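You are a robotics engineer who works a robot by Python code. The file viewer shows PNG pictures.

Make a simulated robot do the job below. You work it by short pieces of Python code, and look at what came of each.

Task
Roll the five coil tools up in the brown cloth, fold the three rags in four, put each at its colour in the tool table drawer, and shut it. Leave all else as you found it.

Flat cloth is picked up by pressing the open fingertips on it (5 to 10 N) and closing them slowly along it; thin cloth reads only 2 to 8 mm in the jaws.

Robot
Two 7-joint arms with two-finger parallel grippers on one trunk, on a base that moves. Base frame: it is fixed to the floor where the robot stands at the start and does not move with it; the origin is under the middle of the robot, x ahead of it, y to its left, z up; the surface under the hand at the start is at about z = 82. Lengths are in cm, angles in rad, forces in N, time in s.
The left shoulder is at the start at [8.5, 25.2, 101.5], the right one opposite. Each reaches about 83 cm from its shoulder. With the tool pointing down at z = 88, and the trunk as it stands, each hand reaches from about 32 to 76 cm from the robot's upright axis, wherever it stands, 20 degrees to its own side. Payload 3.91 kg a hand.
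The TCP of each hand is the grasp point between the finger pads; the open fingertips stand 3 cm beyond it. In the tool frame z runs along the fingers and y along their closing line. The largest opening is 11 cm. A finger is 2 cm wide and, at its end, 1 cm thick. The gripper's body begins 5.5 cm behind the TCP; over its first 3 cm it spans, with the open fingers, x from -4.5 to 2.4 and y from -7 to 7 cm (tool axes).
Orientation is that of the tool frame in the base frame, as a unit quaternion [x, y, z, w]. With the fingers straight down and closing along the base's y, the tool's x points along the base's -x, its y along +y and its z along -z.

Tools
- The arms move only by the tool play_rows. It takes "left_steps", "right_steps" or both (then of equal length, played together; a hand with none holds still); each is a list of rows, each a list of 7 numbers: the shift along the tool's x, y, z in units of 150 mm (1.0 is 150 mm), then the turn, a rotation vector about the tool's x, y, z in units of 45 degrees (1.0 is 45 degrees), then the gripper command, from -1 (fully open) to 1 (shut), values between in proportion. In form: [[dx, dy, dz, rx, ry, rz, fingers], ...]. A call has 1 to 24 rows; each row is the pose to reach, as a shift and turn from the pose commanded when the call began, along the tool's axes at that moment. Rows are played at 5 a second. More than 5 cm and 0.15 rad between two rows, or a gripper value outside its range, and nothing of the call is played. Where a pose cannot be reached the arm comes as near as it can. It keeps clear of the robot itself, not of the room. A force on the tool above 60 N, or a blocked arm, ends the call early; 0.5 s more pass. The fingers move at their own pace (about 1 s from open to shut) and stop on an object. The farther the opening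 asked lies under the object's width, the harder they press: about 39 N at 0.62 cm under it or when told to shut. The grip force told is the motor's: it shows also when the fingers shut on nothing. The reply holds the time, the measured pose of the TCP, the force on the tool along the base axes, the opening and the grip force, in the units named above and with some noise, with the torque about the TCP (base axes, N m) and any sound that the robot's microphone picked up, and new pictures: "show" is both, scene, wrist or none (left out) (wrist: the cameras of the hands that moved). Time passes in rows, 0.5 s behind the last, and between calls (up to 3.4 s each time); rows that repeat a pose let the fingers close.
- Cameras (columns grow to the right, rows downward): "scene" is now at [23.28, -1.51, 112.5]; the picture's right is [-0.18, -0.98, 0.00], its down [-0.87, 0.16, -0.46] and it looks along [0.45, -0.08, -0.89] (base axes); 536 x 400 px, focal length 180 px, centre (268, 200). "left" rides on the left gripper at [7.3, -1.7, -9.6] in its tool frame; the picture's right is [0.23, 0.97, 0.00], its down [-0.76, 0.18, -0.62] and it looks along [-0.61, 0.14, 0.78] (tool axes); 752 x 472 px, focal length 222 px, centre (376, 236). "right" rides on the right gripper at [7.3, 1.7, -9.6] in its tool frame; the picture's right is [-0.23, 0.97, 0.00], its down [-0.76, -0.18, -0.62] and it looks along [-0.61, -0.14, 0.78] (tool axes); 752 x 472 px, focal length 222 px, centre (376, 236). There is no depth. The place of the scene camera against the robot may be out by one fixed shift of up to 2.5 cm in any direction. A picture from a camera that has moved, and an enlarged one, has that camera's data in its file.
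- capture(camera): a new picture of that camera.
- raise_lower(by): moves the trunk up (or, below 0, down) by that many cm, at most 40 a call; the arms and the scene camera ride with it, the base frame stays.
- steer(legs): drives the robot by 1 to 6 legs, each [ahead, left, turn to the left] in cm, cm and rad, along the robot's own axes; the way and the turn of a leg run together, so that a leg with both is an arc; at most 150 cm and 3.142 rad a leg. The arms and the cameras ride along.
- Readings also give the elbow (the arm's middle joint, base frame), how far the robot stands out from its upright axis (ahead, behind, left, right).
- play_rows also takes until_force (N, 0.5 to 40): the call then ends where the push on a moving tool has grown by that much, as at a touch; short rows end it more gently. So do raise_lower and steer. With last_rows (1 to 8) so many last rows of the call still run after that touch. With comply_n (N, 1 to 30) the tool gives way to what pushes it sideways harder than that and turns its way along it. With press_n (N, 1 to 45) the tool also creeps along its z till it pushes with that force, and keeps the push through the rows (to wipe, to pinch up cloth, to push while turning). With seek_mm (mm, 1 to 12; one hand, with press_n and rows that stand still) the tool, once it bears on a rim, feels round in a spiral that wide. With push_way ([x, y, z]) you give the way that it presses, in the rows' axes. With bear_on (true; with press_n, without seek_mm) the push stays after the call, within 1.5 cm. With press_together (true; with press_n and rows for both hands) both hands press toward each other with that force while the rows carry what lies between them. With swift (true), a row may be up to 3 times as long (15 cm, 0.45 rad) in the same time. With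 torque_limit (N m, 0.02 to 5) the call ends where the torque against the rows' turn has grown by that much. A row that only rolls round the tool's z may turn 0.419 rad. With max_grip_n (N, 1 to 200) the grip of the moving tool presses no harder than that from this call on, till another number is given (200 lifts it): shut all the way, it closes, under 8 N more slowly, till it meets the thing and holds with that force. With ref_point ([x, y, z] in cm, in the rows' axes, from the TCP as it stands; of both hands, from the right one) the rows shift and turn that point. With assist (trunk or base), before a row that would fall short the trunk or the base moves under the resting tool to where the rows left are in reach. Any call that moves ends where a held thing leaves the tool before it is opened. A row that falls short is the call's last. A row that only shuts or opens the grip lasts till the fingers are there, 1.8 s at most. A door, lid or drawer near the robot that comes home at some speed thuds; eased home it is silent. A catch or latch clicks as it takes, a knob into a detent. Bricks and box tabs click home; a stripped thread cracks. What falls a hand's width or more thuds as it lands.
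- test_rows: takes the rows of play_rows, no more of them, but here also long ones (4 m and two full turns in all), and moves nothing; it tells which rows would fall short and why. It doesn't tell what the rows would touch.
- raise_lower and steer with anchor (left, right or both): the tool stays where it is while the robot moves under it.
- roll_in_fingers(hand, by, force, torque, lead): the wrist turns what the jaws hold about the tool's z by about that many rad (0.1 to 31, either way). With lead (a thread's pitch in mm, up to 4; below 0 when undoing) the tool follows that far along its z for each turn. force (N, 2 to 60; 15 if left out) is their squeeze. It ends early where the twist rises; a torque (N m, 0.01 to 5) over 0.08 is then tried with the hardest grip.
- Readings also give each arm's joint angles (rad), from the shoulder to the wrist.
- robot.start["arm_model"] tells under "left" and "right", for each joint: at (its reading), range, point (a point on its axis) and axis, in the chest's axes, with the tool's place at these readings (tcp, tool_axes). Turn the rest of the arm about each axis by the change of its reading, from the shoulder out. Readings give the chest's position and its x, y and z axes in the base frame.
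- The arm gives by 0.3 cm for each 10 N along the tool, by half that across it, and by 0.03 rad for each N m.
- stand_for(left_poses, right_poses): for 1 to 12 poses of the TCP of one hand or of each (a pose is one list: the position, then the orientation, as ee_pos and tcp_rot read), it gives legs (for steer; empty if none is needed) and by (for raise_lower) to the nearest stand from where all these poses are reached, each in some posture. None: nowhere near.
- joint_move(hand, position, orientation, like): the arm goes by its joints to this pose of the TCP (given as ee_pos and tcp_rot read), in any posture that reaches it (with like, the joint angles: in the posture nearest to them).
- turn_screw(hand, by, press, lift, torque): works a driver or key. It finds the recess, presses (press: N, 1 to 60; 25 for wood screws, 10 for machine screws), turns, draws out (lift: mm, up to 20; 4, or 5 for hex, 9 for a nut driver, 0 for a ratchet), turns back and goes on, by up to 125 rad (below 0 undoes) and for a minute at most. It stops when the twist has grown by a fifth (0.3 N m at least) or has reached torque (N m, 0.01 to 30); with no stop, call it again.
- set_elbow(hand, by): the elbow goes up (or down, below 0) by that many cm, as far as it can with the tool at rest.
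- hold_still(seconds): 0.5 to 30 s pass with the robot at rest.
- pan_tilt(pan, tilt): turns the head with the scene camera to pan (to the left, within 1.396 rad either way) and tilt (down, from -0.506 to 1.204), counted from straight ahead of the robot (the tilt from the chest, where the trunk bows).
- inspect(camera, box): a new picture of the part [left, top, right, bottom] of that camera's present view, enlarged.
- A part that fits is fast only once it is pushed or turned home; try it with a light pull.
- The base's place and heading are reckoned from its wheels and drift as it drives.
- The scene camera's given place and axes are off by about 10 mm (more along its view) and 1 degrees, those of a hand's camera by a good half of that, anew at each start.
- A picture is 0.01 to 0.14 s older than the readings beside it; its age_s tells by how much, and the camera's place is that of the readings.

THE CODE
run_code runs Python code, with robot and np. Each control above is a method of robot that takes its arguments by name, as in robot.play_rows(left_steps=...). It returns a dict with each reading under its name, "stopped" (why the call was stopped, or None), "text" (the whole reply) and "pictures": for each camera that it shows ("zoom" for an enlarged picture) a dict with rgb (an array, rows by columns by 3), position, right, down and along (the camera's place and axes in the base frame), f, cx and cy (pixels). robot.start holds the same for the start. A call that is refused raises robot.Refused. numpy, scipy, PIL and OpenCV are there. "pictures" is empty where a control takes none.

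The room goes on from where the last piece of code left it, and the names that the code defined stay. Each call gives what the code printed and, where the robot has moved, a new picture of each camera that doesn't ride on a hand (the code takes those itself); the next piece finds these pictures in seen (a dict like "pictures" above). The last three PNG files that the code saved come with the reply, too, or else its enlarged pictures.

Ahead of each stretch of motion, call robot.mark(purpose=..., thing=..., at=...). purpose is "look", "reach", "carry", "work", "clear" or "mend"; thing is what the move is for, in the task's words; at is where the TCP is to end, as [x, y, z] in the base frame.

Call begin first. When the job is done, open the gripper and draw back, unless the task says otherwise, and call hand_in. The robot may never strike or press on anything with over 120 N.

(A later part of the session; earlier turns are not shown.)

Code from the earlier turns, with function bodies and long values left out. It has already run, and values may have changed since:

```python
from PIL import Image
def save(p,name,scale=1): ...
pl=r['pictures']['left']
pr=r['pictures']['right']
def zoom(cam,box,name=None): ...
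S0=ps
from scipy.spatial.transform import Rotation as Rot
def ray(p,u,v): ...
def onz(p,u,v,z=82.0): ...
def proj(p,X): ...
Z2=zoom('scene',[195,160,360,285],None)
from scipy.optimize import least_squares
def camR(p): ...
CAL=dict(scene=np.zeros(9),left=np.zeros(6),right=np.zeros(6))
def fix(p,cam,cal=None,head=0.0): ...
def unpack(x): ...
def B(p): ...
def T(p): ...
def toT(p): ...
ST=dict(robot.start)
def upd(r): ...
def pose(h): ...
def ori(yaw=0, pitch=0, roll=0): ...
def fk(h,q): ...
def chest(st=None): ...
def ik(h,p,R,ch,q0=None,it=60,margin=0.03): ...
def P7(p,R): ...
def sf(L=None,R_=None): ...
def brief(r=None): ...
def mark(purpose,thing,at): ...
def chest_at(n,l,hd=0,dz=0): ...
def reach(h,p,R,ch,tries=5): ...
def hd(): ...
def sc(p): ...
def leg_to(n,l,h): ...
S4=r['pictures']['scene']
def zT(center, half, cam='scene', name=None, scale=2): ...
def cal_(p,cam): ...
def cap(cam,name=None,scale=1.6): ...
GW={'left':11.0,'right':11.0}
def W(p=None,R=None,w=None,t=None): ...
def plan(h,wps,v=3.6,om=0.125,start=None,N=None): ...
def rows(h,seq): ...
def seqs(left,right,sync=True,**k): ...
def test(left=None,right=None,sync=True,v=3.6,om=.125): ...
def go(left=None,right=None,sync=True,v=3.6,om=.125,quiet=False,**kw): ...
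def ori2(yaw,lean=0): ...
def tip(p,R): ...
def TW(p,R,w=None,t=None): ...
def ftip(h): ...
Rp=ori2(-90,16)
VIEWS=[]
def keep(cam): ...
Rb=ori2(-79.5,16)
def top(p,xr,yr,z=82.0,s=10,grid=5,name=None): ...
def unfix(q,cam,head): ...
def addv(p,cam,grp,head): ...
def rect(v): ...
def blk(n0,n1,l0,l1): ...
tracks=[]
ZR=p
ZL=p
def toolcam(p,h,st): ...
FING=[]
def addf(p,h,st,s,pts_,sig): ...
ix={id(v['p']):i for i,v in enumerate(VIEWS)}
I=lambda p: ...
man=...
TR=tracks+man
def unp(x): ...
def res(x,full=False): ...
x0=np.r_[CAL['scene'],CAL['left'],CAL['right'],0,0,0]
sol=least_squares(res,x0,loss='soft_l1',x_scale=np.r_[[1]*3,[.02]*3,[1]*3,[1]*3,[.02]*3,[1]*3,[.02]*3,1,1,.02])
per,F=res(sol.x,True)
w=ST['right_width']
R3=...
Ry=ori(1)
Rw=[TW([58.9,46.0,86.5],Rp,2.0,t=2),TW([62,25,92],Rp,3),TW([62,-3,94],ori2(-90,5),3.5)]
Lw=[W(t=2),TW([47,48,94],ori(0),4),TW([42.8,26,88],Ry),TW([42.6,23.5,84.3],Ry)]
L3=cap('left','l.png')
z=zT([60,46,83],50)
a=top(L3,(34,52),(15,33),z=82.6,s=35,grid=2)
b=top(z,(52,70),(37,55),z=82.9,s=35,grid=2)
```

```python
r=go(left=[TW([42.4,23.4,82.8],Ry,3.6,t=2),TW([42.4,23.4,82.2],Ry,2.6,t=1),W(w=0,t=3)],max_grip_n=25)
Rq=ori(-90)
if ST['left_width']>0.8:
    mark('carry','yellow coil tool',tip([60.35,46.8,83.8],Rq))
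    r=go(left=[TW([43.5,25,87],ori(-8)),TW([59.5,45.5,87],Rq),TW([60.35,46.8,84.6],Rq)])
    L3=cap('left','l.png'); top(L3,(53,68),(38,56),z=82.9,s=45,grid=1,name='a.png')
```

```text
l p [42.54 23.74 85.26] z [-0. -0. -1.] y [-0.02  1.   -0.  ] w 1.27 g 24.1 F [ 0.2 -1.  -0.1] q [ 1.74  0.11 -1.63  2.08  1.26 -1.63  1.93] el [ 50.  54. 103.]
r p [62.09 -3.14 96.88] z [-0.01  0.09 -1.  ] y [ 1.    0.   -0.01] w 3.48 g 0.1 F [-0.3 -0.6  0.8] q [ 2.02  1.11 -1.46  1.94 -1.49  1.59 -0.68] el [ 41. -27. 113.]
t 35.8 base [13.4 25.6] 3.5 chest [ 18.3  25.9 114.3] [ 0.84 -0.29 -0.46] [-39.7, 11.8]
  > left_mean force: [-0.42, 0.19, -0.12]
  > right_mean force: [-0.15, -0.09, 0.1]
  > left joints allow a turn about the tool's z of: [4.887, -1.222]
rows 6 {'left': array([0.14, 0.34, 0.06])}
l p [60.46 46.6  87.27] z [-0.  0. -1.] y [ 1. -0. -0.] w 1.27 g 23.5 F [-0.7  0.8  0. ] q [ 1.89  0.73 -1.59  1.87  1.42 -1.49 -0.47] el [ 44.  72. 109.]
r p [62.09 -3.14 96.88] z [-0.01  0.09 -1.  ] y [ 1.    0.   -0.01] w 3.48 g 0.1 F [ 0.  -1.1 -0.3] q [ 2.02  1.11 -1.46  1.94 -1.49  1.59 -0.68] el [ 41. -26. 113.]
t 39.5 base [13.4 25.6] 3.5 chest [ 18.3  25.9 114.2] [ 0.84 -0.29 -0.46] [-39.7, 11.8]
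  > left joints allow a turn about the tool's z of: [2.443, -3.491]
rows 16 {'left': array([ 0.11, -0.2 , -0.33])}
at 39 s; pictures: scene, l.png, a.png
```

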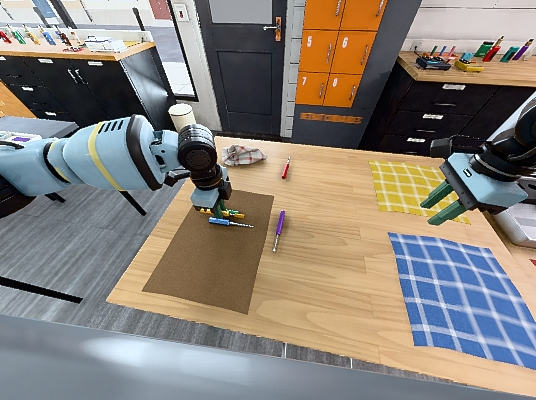

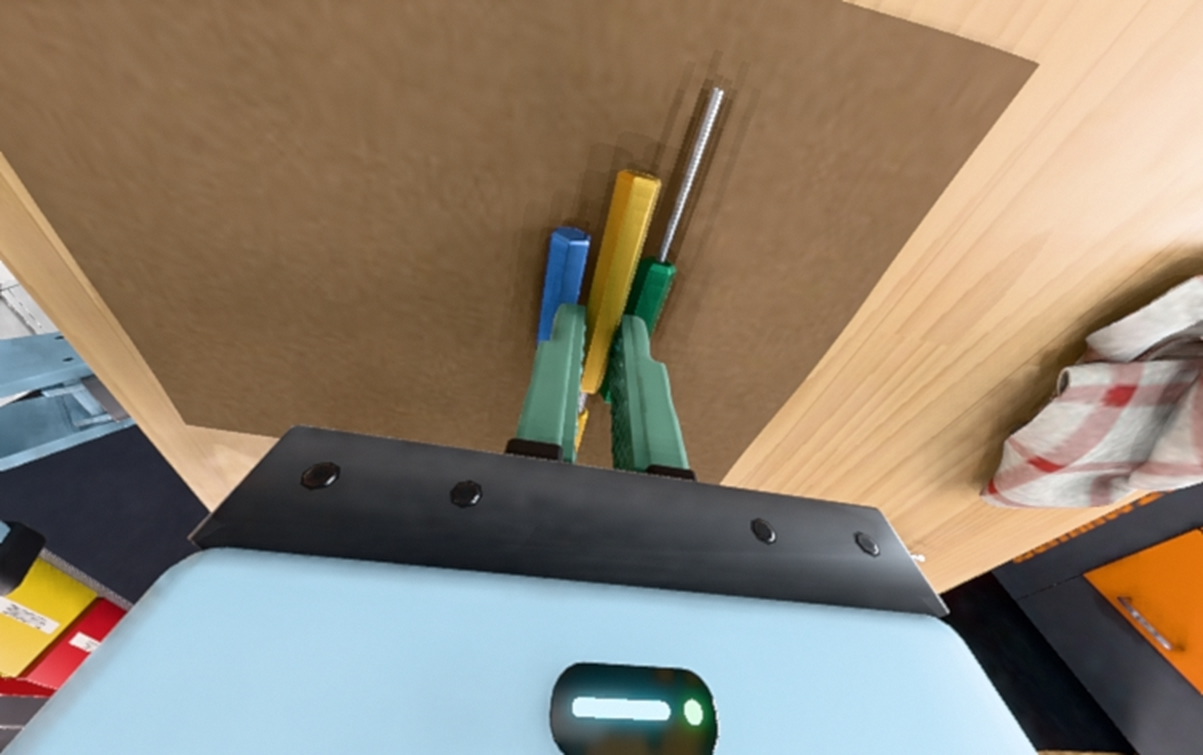

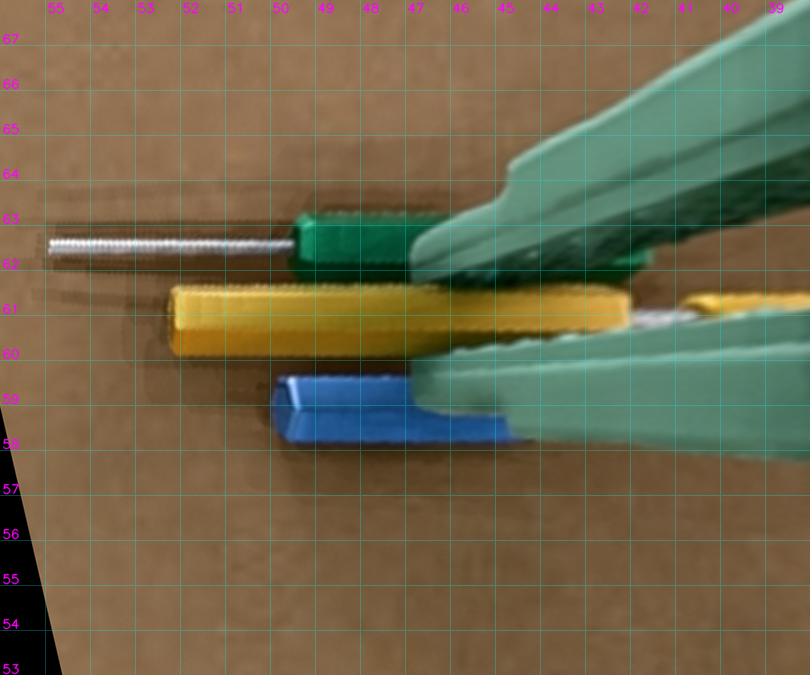

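```python
CMD={'left':(tip([60.35,46.8,84.6],Rq),Rq),'right':(tip([62,-3,94],ori2(-90,5)),ori2(-90,5))}
def cmd(h):
    p,R=pose(h)
    if h in CMD and np.linalg.norm(CMD[h][0]-p)<0.7 and (CMD[h][1].inv()*R).magnitude()<.04: return CMD[h]
    return p,R
_plan=plan
def plan(h,wps,v=3.6,om=.125,start=None,N=None): return _plan(h,wps,v,om,start or (*cmd(h),GW[h]),N)
def rows(h,seq):
    p0,R0=cmd(h)
    return [[*map(float,R0.inv().apply(p-p0)/15),*map(float,(R0.inv()*R).as_rotvec()/(np.pi/4)),float(np.clip(1-2*w/11,-1,1))] for p,R,w in seq]
def short(r,hs):
    if r.get('stopped'): print('STOPPED:',r['stopped'])
    for h in hs:
        p,R=pose(h); print(h[0],'tip',np.round(ftip(h),2),'z',np.round(R.as_matrix()[:,2],2),'w',ST[h+'_width'],'g',ST[h+'_grasp_force'],'F',np.round(T(ST[h+'_force']),1),'q',np.round(ST[h+'_joint angles'],2),'el',np.round(T(ST[h+'_elbow'])))
    for line in r['text'].split('\n'):
        if not any(line.startswith(k) for k in ('left_','right_','clock','trunk travel','robot x','stands out','chest ','head pan','left joints','right joints','stopped')): print('  >',line)
def go(left=None,right=None,sync=True,v=3.6,om=.125,quiet=False,**kw):
    S,n=seqs(left,right,sync,v=v,om=om); k=int(np.ceil(n/24)); cuts=np.linspace(0,n,k+1).round().astype(int)
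    for a,b in zip(cuts[:-1],cuts[1:]):
        r=upd(robot.play_rows(**{h+'_steps':rows(h,S[h][a:b]) for h in S},**kw))
        for h in S:
            GW[h]=S[h][b-1][2]
            if r.get('stopped') or 'press_n' in kw or 'comply_n' in kw: CMD.pop(h,None)
            else: CMD[h]=S[h][b-1][:2]
        if r.get('stopped'): break
    if not quiet or r.get('stopped'):
        short(r,list(S)); print('  t',ST['clock'],'rows',n,{h:np.round(pose(h)[0]-S[h][-1][0],2) for h in S})
    return r
r=go(left=[TW([60.4,46.8,83.95],Rq,t=2),W(w=1.8,t=2)])
Ru=ori(-3)
mark('reach','purple coil tool',tip([61.6,29.7,82.2],Ru))
r=go(left=[TW([60.4,46,86.5],ori(-87),2.0,t=1.5),TW([61.5,31,86.5],ori(-10),4),TW([61.6,29.7,84.3],Ru)])
keep('left');L3=cap('left','l.png'); top(L3,(52,70),(22,58),z=82.7,s=30,grid=2,name='a.png')
```

```text
l tip [60.34 46.73 83.83] z [ 0.   -0.01 -1.  ] w 1.77 g 0.1 F [-0.3  0.2 -0.1] q [ 1.88  0.74 -1.59  1.88  1.42 -1.48 -0.48] el [ 44.  72. 109.]
  t 41.1 rows 4 {'left': array([-0.07, -0.06, -0.12])}
l tip [61.68 29.58 84.25] z [ 0. -0. -1.] w 3.98 g 0.0 F [ 0.1 -0.1 -1.5] q [ 1.86  0.26 -1.55  1.61  1.4  -1.55  1.25] el [ 50.  58. 108.]
  t 44.4 rows 14 {'left': array([ 0.08, -0.11, -0.05])}
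at 44 s; pictures: scene, l.png, a.png
```

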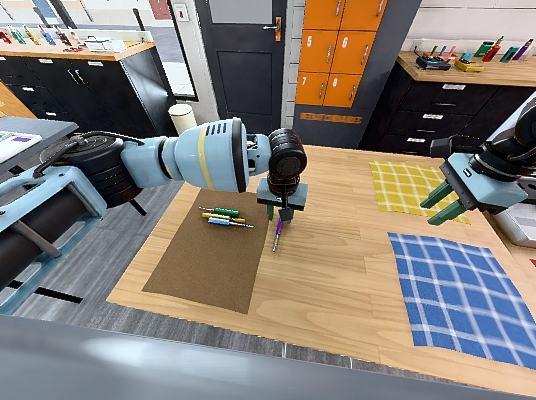

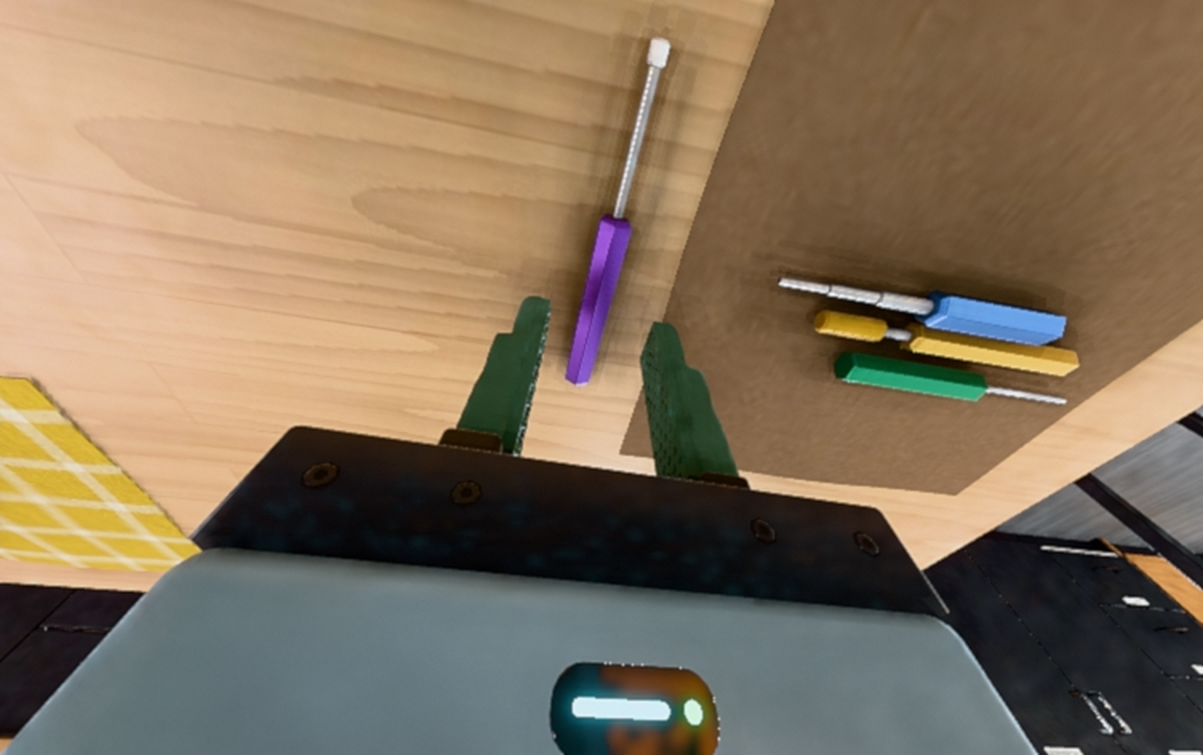

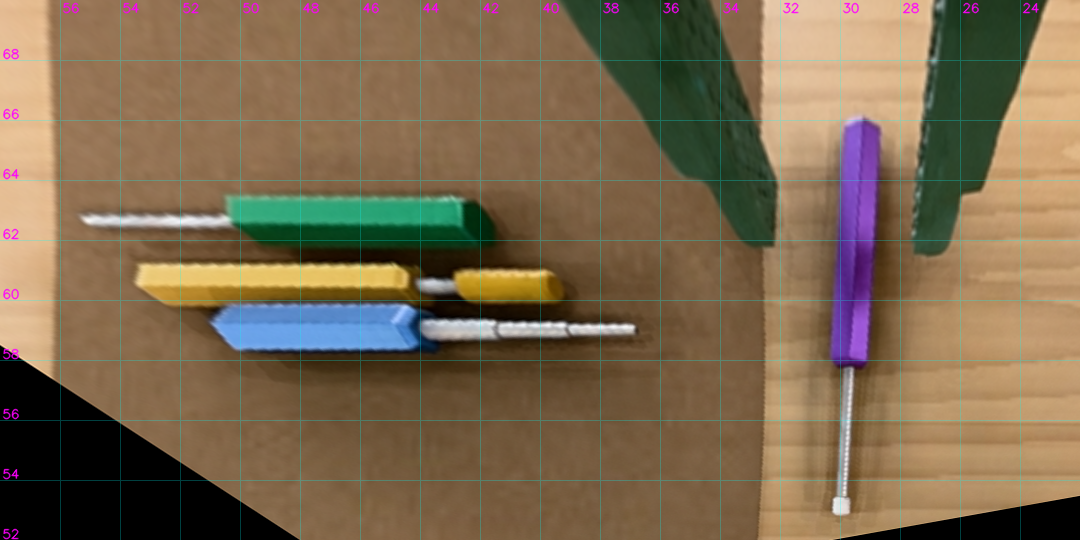

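```python
r=go(left=[TW([61.4,29.6,82.8],Ru,3.2,t=2),TW([61.4,29.6,82.2],Ru,2.4,t=1),W(w=0,t=3)],max_grip_n=25)
if ST['left_width']>0.8:
    mark('carry','purple coil tool',tip([61.4,45.5,83.9],Rq))
    r=go(left=[TW([61.4,30.5,86.5],ori(-12)),TW([61.4,44.5,86.5],ori(-87)),TW([61.4,45.5,84.1],Rq,t=2.5),W(w=0,t=.5),W(w=1.8,t=2)])
    Rr=ori2(-4,-20)
    mark('reach','red coil tool',tip([84.8,30.7,82.3],Rr))
    wp=[TW([61.6,45.3,87],ori(-87),2.0,t=1.5),TW([82.5,31.5,88],ori2(-10,-18),4),TW([84.6,30.7,84.4],Rr)]
    test(left=wp+[TW([84.8,30.7,82.3],Rr)])
    r=go(left=wp)
    keep('left');L3=cap('left','l.png'); a=top(L3,(78,96),(22,40),z=82.7,s=30,grid=2)
    z=zT([60,46,83],45); b=top(z,(52,70),(35,57),z=83.0,s=30,grid=2); Image.fromarray(np.hstack([a,b])).save('a.png')
```

```text
l tip [61.44 29.45 82.12] z [ 0. -0. -1.] w 1.3 g 22.6 F [-0.3  0.3  0.8] q [ 1.83  0.25 -1.57  1.6   1.36 -1.52  1.24] el [ 50.  58. 106.]
  t 46.6 rows 6 {'left': array([ 0.03, -0.14, -0.08])}
l tip [61.51 45.48 84.12] z [ 0.  0. -1.] w 1.79 g 0.1 F [-0.5  0.1  0.2] q [ 1.88  0.68 -1.59  1.82  1.42 -1.49 -0.47] el [ 45.  71. 109.]
  t 50.6 rows 18 {'left': array([ 0.11, -0.02,  0.02])}
15 rows: every row is in reach
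l tip [84.39 30.44 84.43] z [ 0.34 -0.03 -0.94] w 3.96 g 0.0 F [-0.1 -0.7 -0.7] q [ 1.88 -0.06 -1.49  0.68  1.19 -1.21  0.66] el [ 51.  48. 108.]
  t 54.2 rows 14 {'left': array([-0.21, -0.25,  0.03])}
at 54 s; pictures: scene, l.png, a.png
```

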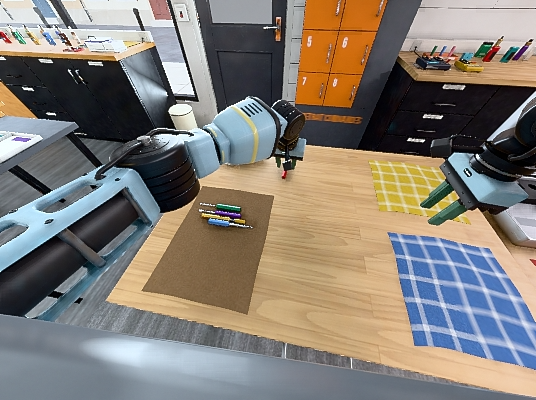

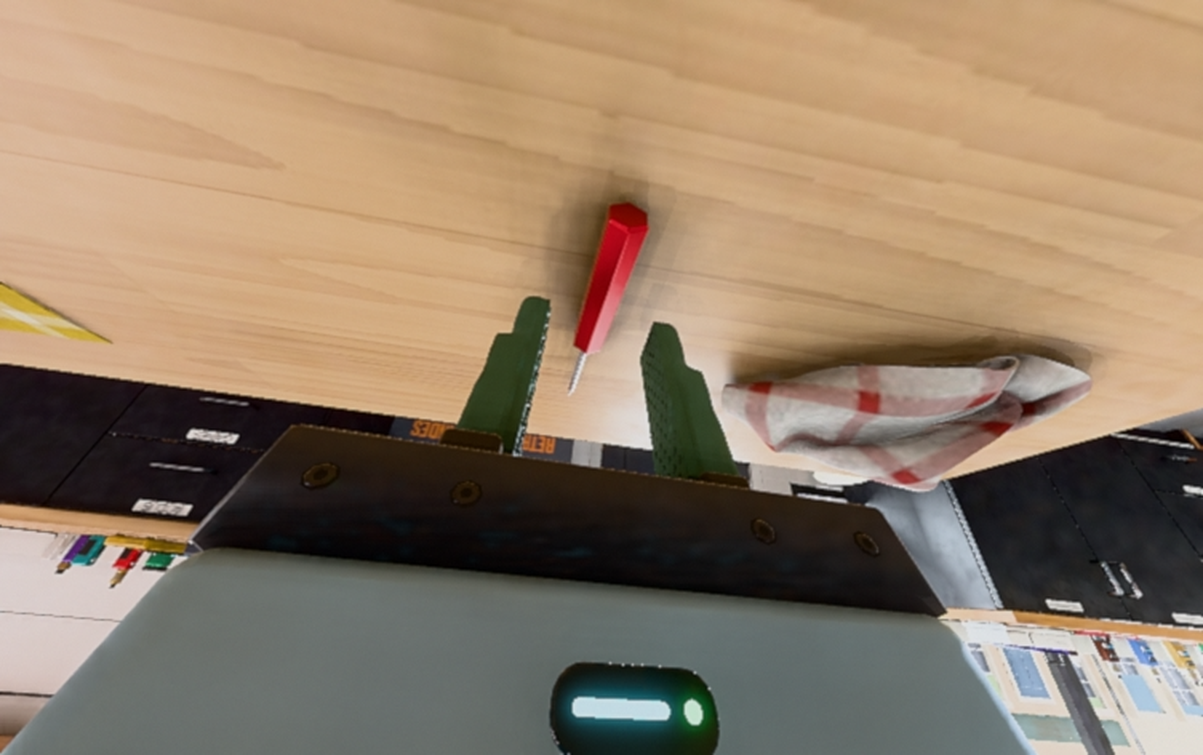

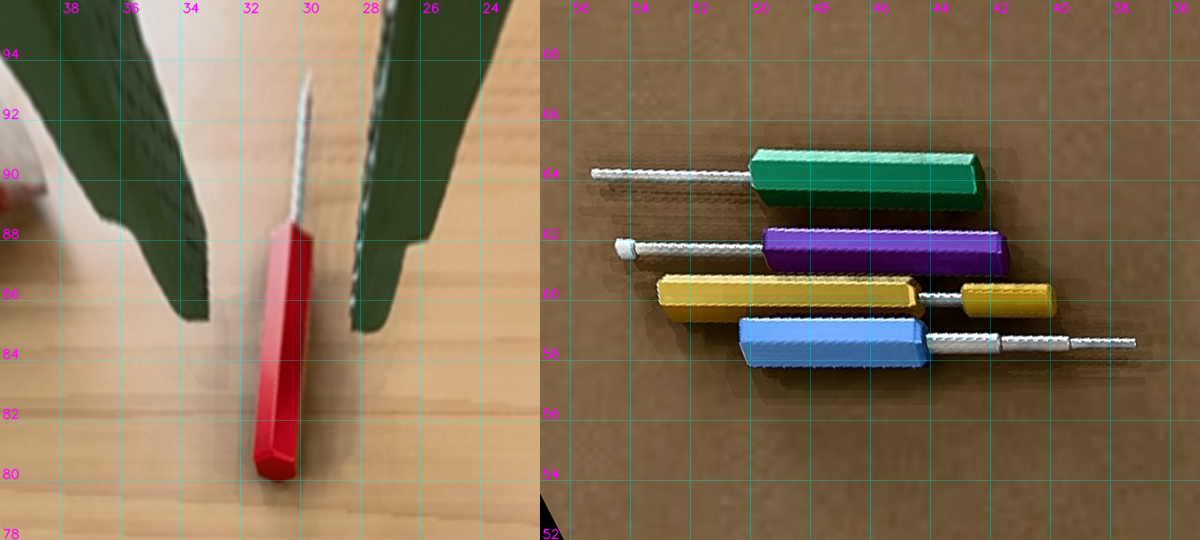

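```python
r=go(left=[TW([84.6,30.6,83.0],Rr,3.2,t=2),TW([84.6,30.6,82.45],Rr,2.4,t=1),W(w=0,t=3)],max_grip_n=25)
Rq2=ori2(-90,-20)
if ST['left_width']>0.8:
    mark('carry','red coil tool',tip([59.5,47.2,84.1],Rq2))
    r=go(left=[TW([82.5,31,87.5],ori2(-10,-20)),TW([61,46,87.5],ori2(-87,-20)),TW([59.5,47.2,85.0],Rq2,t=2.5)])
    L3=cap('left','l.png'); top(L3,(53,68),(38,56),z=82.9,s=45,grid=1,name='a.png')
```

```text
l tip [84.54 30.57 82.38] z [ 0.34 -0.03 -0.94] w 1.48 g 22.8 F [1.4 0.1 0.2] q [ 1.84 -0.07 -1.49  0.64  1.18 -1.18  0.63] el [ 51.  47. 107.]
  t 56.0 rows 6 {'left': array([-0.05, -0.01, -0.07])}
l tip [59.5  47.15 84.86] z [-0.   -0.35 -0.94] w 1.48 g 23.7 F [-0.1 -0.1 -0.2] q [ 1.78  0.94 -1.47  1.91  1.61 -1.24 -0.7 ] el [ 38.  77. 108.]
  t 59.6 rows 16 {'left': array([ 0.  , -0.04, -0.15])}
at 60 s; pictures: scene, l.png, a.png
```

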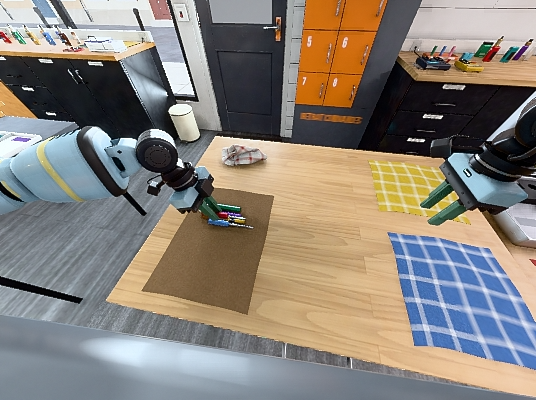

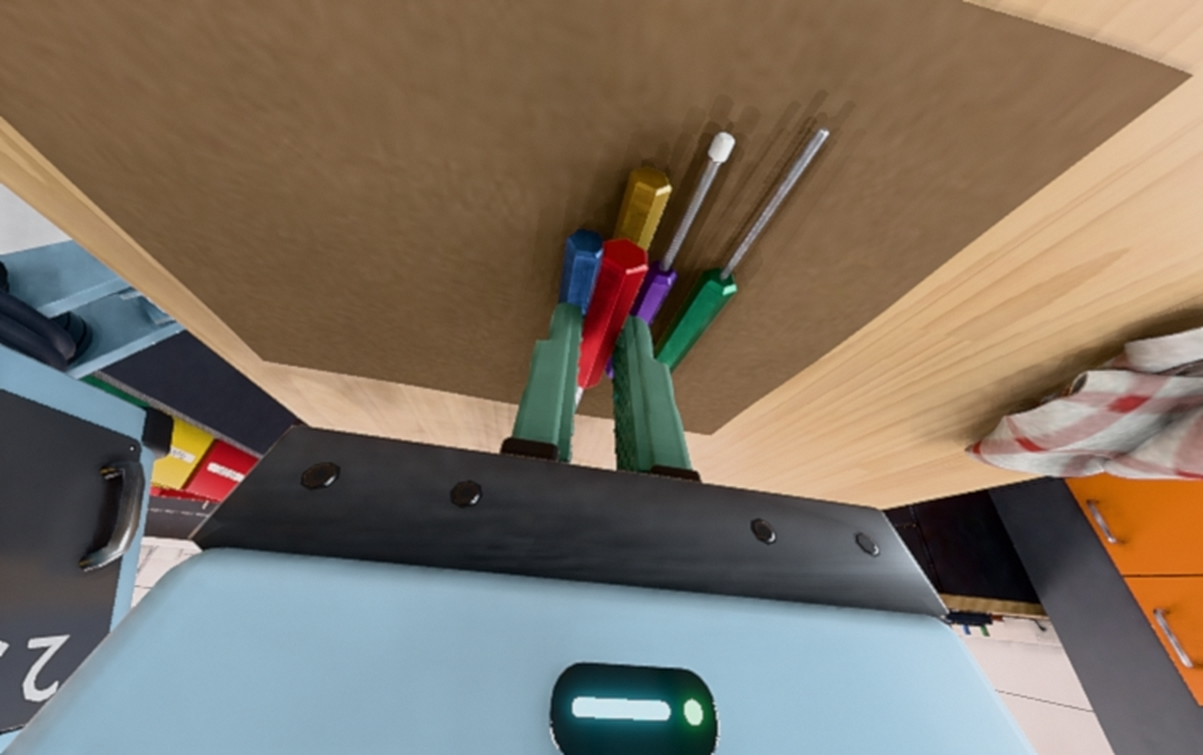

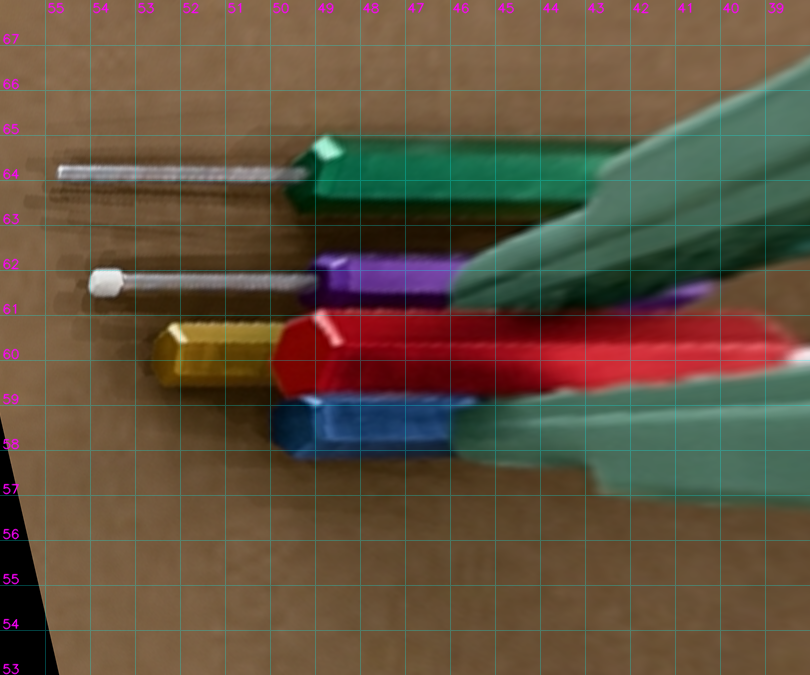

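```python
r=go(left=[TW([59.35,47.2,84.15],Rq2,t=2.5),W(w=0,t=.5),W(w=2.1,t=2)])
z=zT([66,46,82],60); top(z,(54,77),(30,62),z=82.1,s=35,grid=1,name='a.png')
Lw=[TW([59.6,47.8,87],Rq2,2.2,t=2),TW([69.5,54,86],ori(-90),3.4),TW([70.5,54.5,82.6],ori(-90))]
for lean in (0,8):
    Rw=[TW([69,30,89],ori2(-90,lean),3.4),TW([70.5,37,82.6],ori2(-90,lean))]
    test(left=Lw,right=Rw)
    test(left=Lw+[TW([66,54.5,89],ori(-90,10)),TW([56,54.5,88],ori(-90,25)),TW([54,54.5,83],ori(-90,35))],right=Rw+[TW([66,37,89],ori(-90,10)*Rot.from_rotvec([0,np.radians(lean),0])),TW([56,37,88],ori(-90,25)*Rot.from_rotvec([0,np.radians(lean),0])),TW([54,37,83],ori(-90,35)*Rot.from_rotvec([0,np.radians(lean),0]))])
```

```text
l tip [59.32 47.24 84.17] z [-0.   -0.35 -0.94] w 2.1 g 0.0 F [ 0.1 -0.1 -0.9] q [ 1.77  0.94 -1.48  1.91  1.6  -1.23 -0.7 ] el [ 38.  77. 107.]
  t 60.9 rows 5 {'left': array([-0.02,  0.05,  0.01])}
13 rows: every row is in reach
20 rows: every row is in reach
13 rows: every row is in reach
19 rows: every row is in reach
at 62 s; pictures: scene, a.png
```

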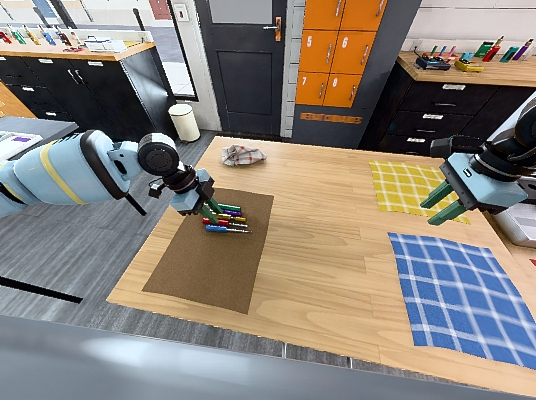

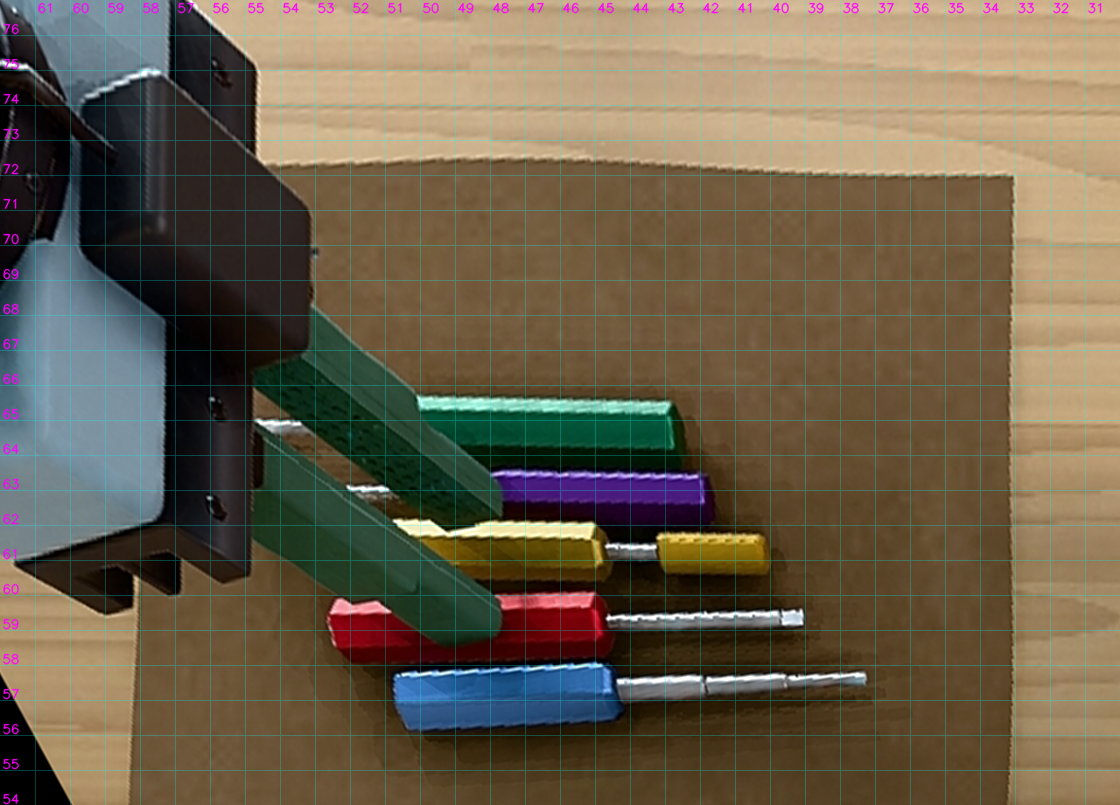

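```python
cL=np.array([72.25-1.9,54.5]); cR=np.array([71.95-1.9,37.0])
mark('reach','far edge of the brown cloth',[*cL,85.1])
Lw=[TW([59.8,47.8,86.8],Rq2,2.2,t=2),TW([69.3,54,86],ori(-90),3.2,t=5),TW([*cL,82.7],Rq,t=3)]
Rw=[TW([69,31,88],Rq,3.2),TW([*cR,82.7],Rq,t=3)]
r=go(left=Lw,right=Rw)
L3=cap('left'); R3=cap('right')
a=top(L3,(64,77),(48,62),z=82.1,s=40,grid=1); b=top(R3,(64,77),(30,44),z=82.1,s=40,grid=1)
Image.fromarray(np.hstack([a,b])).save('a.png')
```

```text
l tip [70.3  54.39 82.61] z [-0. -0. -1.] w 3.16 g 0.0 F [ 0.7 -0.5 -0.2] q [ 1.89  0.68 -1.58  1.41  1.47 -1.44 -0.9 ] el [ 45.  71. 109.]
r tip [69.89 36.9  82.57] z [-0. -0. -1.] w 3.15 g 0.0 F [-0.5 -0.3  0. ] q [ 1.89 -0.19 -1.6   0.81 -1.68  1.47 -0.51] el [ 53.  12. 108.]
  t 64.8 rows 13 {'left': array([-0.05, -0.09, -0.09]), 'right': array([-0.14, -0.09, -0.13])}
at 65 s; pictures: scene, a.png
```

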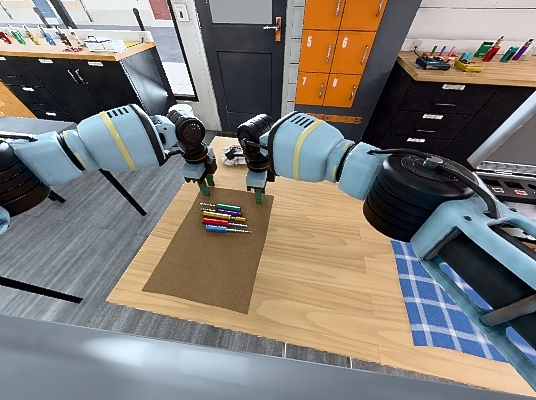

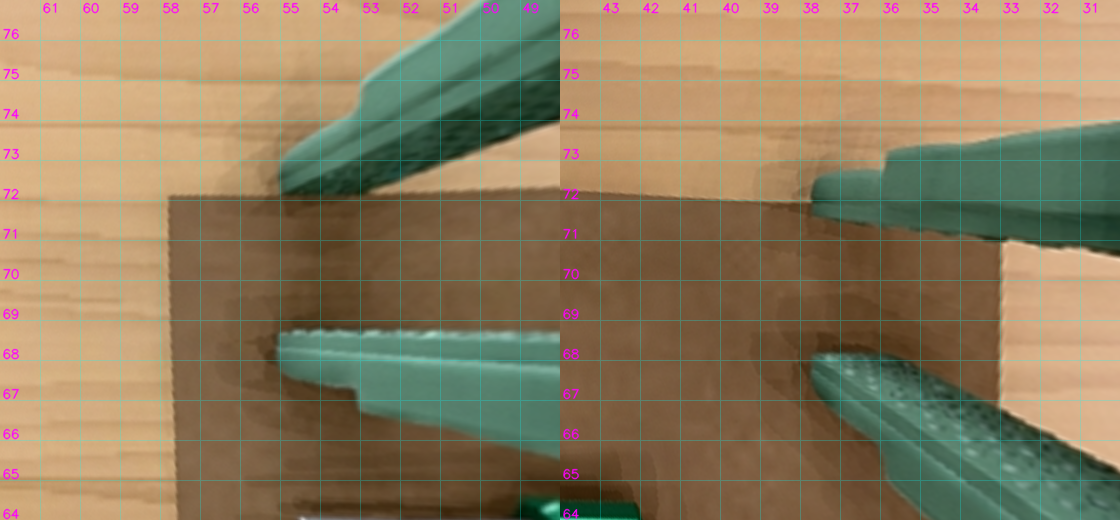

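```python
mark('work','pinch the edge of the brown cloth',[cL[0]-1.4,cL[1],85.0])
def pinch_wp(c,R,d,w0,z=82.05,n=7):
    c=np.r_[c,z]; d=np.r_[d,0]*(w0-0.3)/2
    return [TW(c,R,w0,t=2),TW(c,R,w0,t=2),TW(c+d,R,0.3,t=n),TW(c+d,R,0,t=2)]
r=go(left=pinch_wp(cL,Rq,[-1,0],3.2),right=pinch_wp(cR,Rq,[-1,0],3.2),press_n=6,max_grip_n=200)
def pair(name='a.png',box=[230,90,530,278]):
    a=zoom('left',box)['rgb']; b=zoom('right',box)['rgb']; Image.fromarray(np.vstack([a,b])).save(name)
pair(); z=zT([66,46,82],60,name='b.png')
```

```text
l tip [69.01 54.28 82.13] z [ 0.01 -0.   -1.  ] w 0.18 g 39.7 F [ 0.9 -2.4  7.2] q [ 1.87  0.72 -1.58  1.48  1.44 -1.43 -0.86] el [ 44.  72. 108.]
r tip [68.56 37.02 82.21] z [ 0.    0.01 -1.  ] w 0.17 g 25.5 F [1.6 2.7 5.9] q [ 1.88 -0.15 -1.6   0.92 -1.7   1.46 -0.44] el [ 53.  10. 108.]
  t 68.0 rows 13 {'left': array([ 0.08, -0.21,  0.08]), 'right': array([-0.05,  0.  ,  0.16])}
at 69 s; pictures: scene, a.png, b.png
```

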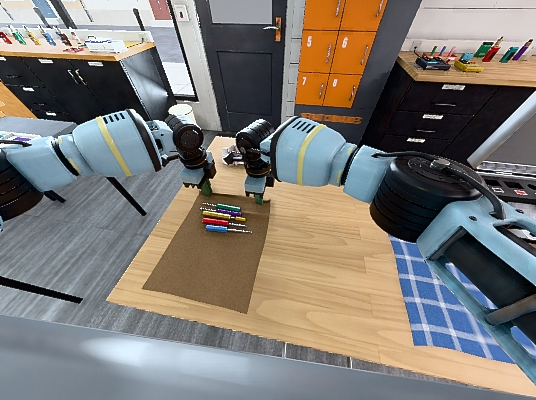

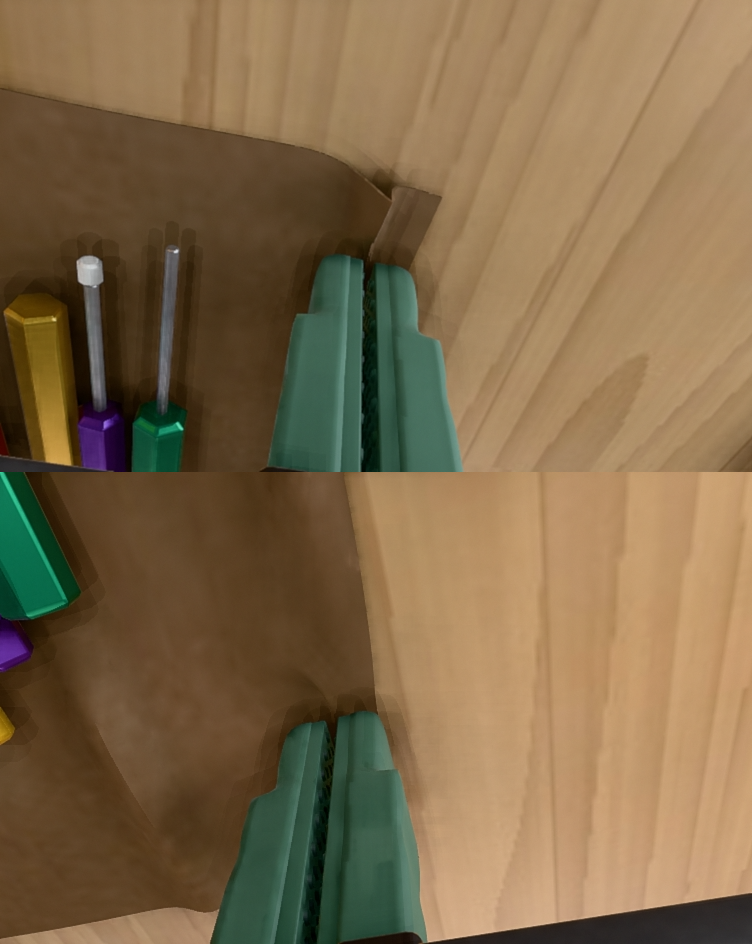

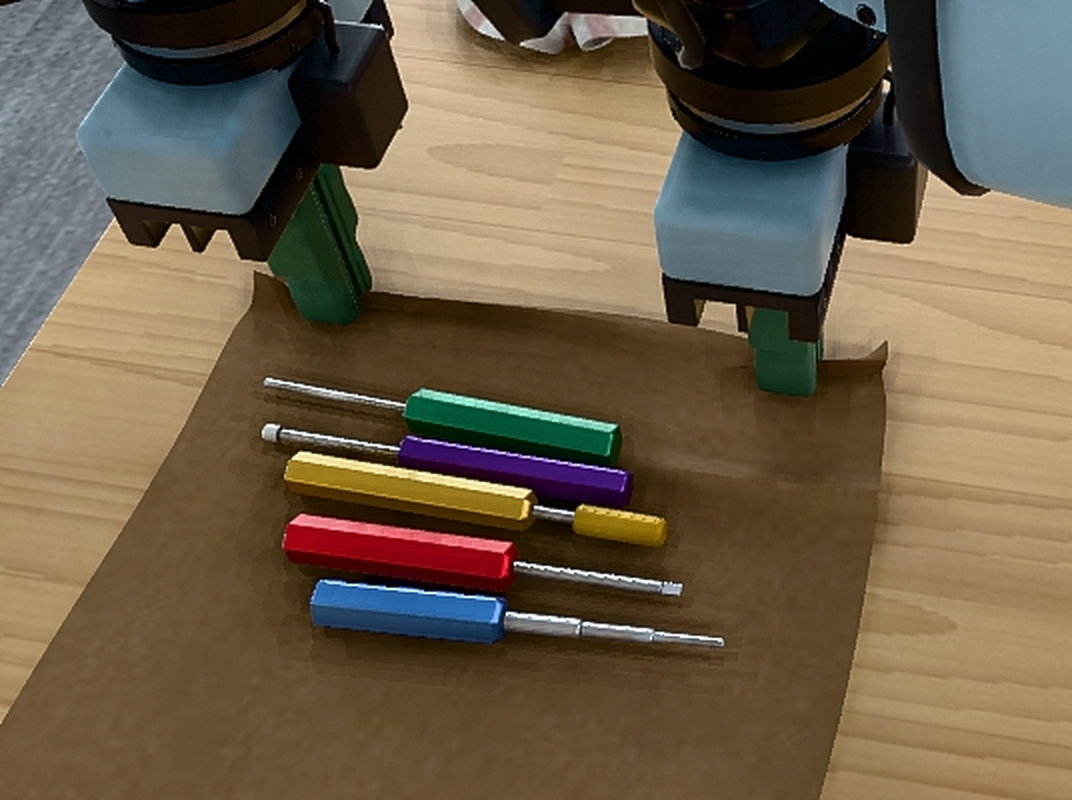

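```python
def both(path,lL,lR,yaw=-90,w=None):
    f=lambda l:[TW([a[0],l,a[1]],ori(yaw,a[2]),a[3] if len(a)>3 else None,a[4] if len(a)>4 else None) for a in path]
    return dict(left=f(lL),right=f(lR))
mark('work','fold the brown cloth over the tools',tip([57,54.3,86.3],ori(-90,25)))
r=go(**both([(67.6,84.8,3),(64,86.6,10),(57.5,86.3,25)],54.3,37.2),v=1.6)
pair(box=[150,0,620,295]); z=zT([60,46,82],60,name='b.png')
```

```text
l tip [57.47 54.36 86.06] z [ 0.41  0.   -0.91] w 0.18 g 39.1 F [ 0.3 -1.6  0.7] q [ 1.83  1.14 -1.6   2.33  0.95 -1.32 -0.35] el [ 33.  81. 110.]
r tip [57.38 37.1  86.01] z [ 0.42 -0.01 -0.91] w 0.17 g 25.8 F [-0.1  1.3  1.1] q [ 2.   -0.06 -1.75  1.73 -2.05  1.55  0.33] el [ 54.   8. 111.]
  t 71.4 rows 10 {'left': array([-0.01,  0.04, -0.23]), 'right': array([-0.1 , -0.07, -0.28])}
at 71 s; pictures: scene, a.png, b.png
```

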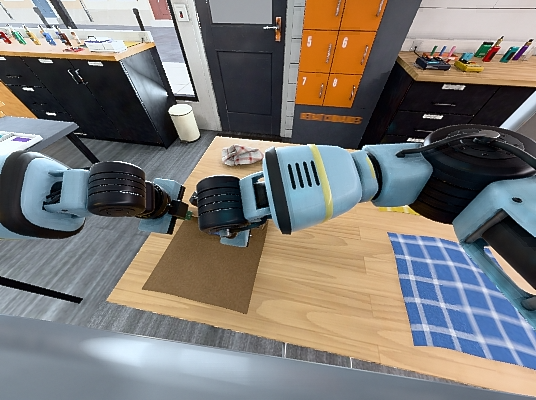

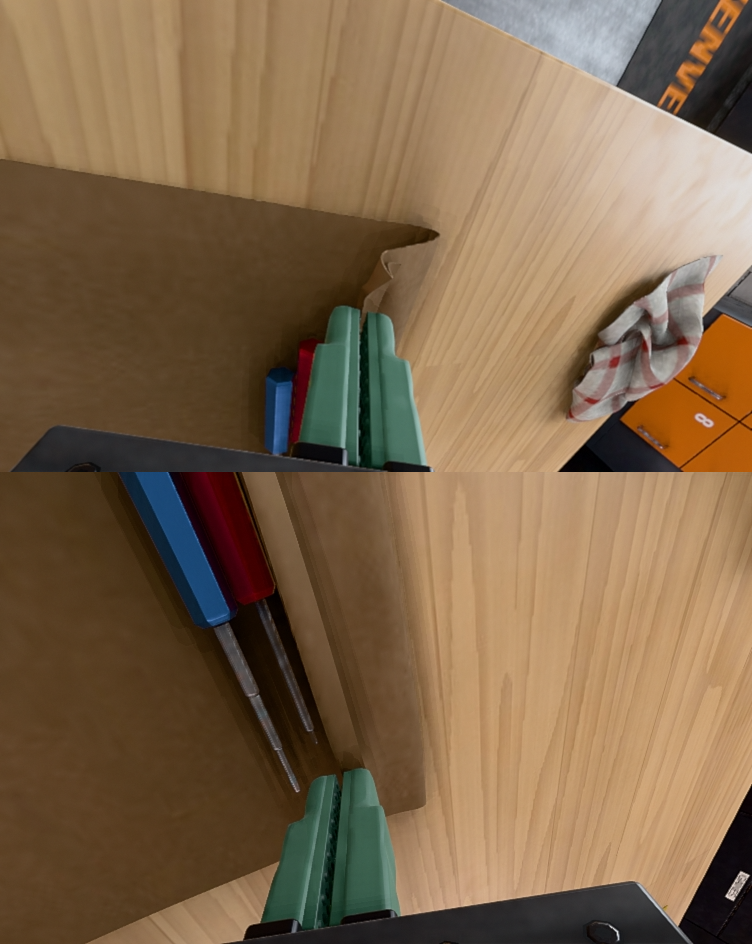

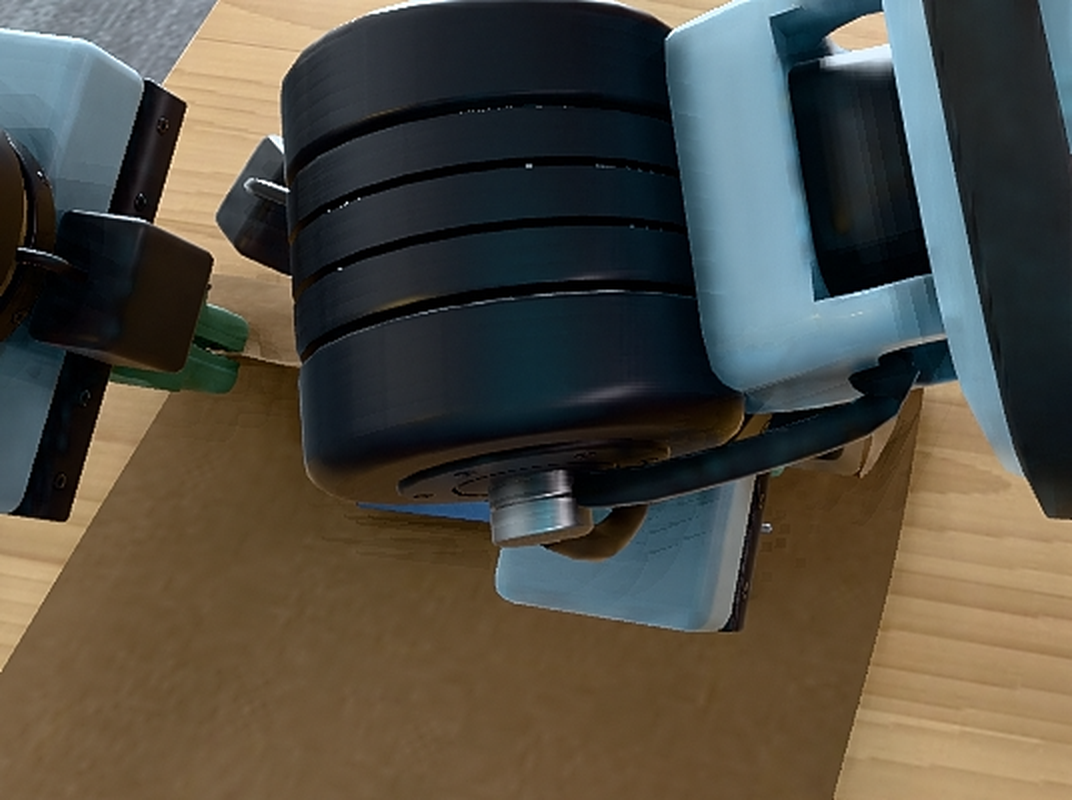

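```python
R3=cap('right'); L3=cap('left')
a=top(R3,(46,68),(28,52),z=82.8,s=25,grid=2); b=top(L3,(46,68),(42,66),z=82.3,s=25,grid=2)
Image.fromarray(np.hstack([b,a])).save('a.png')
```

```text
at 71 s; pictures: a.png
```

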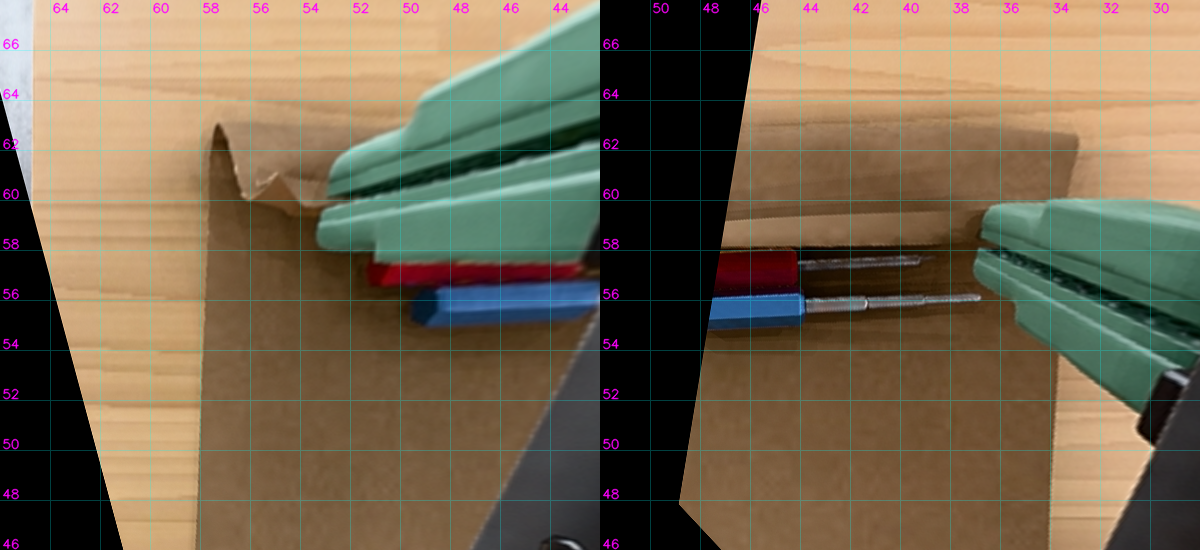

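```python
r=go(**both([(55.2,85.2,34),(53.6,84.1,40),(53.6,84.1,40,1.8,2)],54.3,37.2),v=1.2)
mark('clear','brown cloth',tip([50,56,89],ori(-90,30)))
r=go(left=[TW([51.3,54.5,86],ori(-90,40),2.0,t=2),TW([52,57,92],ori(-90,15),6)],right=[TW([51.3,37,86],ori(-90,40),2.0,t=2),TW([50,18,94],ori(-90,15),3.2)])
z=zT([56,46,82],60,name='b.png'); L3=cap('left','l.png'); top(z,(36,68),(30,62),z=83.0,s=28,grid=2,name='a.png')
```

```text
l tip [54.32 54.33 84.44] z [ 0.59 -0.   -0.81] w 0.18 g 39.1 F [-1.1 -2.6 -0.2] q [ 1.68  1.24 -1.66  2.51  0.51 -1.25 -0.17] el [ 29.  82. 108.]
r tip [53.97 36.99 84.18] z [ 0.61  0.   -0.79] w 0.17 g 25.8 F [0.3 2.1 0. ] q [ 1.99 -0.15 -1.89  1.88 -2.28  1.66  0.6 ] el [ 53.  10. 110.]
  > left hand out of reach, approached as far as the arm can: row 4 (row 4: joint 4 at its end (1 is at the shoulder); short by 0.6 cm and 0.035 rad)
  t 72.8 rows 7 {'left': array([0.87, 0.04, 0.46]), 'right': array([ 0.46, -0.21,  0.15])}
l tip [54.52 54.51 84.41] z [ 0.59 -0.   -0.81] w 1.85 g 0.0 F [ 0.4  1.6 -0.2] q [ 1.68  1.24 -1.66  2.51  0.51 -1.26 -0.16] el [ 29.  82. 108.]
r tip [52.63 36.94 85.14] z [ 0.61 -0.   -0.79] w 1.86 g 0.0 F [-0.1  0.2  0.1] q [ 1.99 -0.16 -1.87  1.92 -2.26  1.7   0.62] el [ 53.  11. 111.]
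  > left hand out of reach, approached as far as the arm can: row 1 (row 1: joint 4 at its end (1 is at the shoulder); short by 1.3 cm and 0.017 rad)
  t 73.9 rows 8 {'left': array([ 1.53, -2.49, -8.07]), 'right': array([ 1.57, 18.94, -9.39])}
at 74 s; pictures: scene, b.png, l.png, a.png
```

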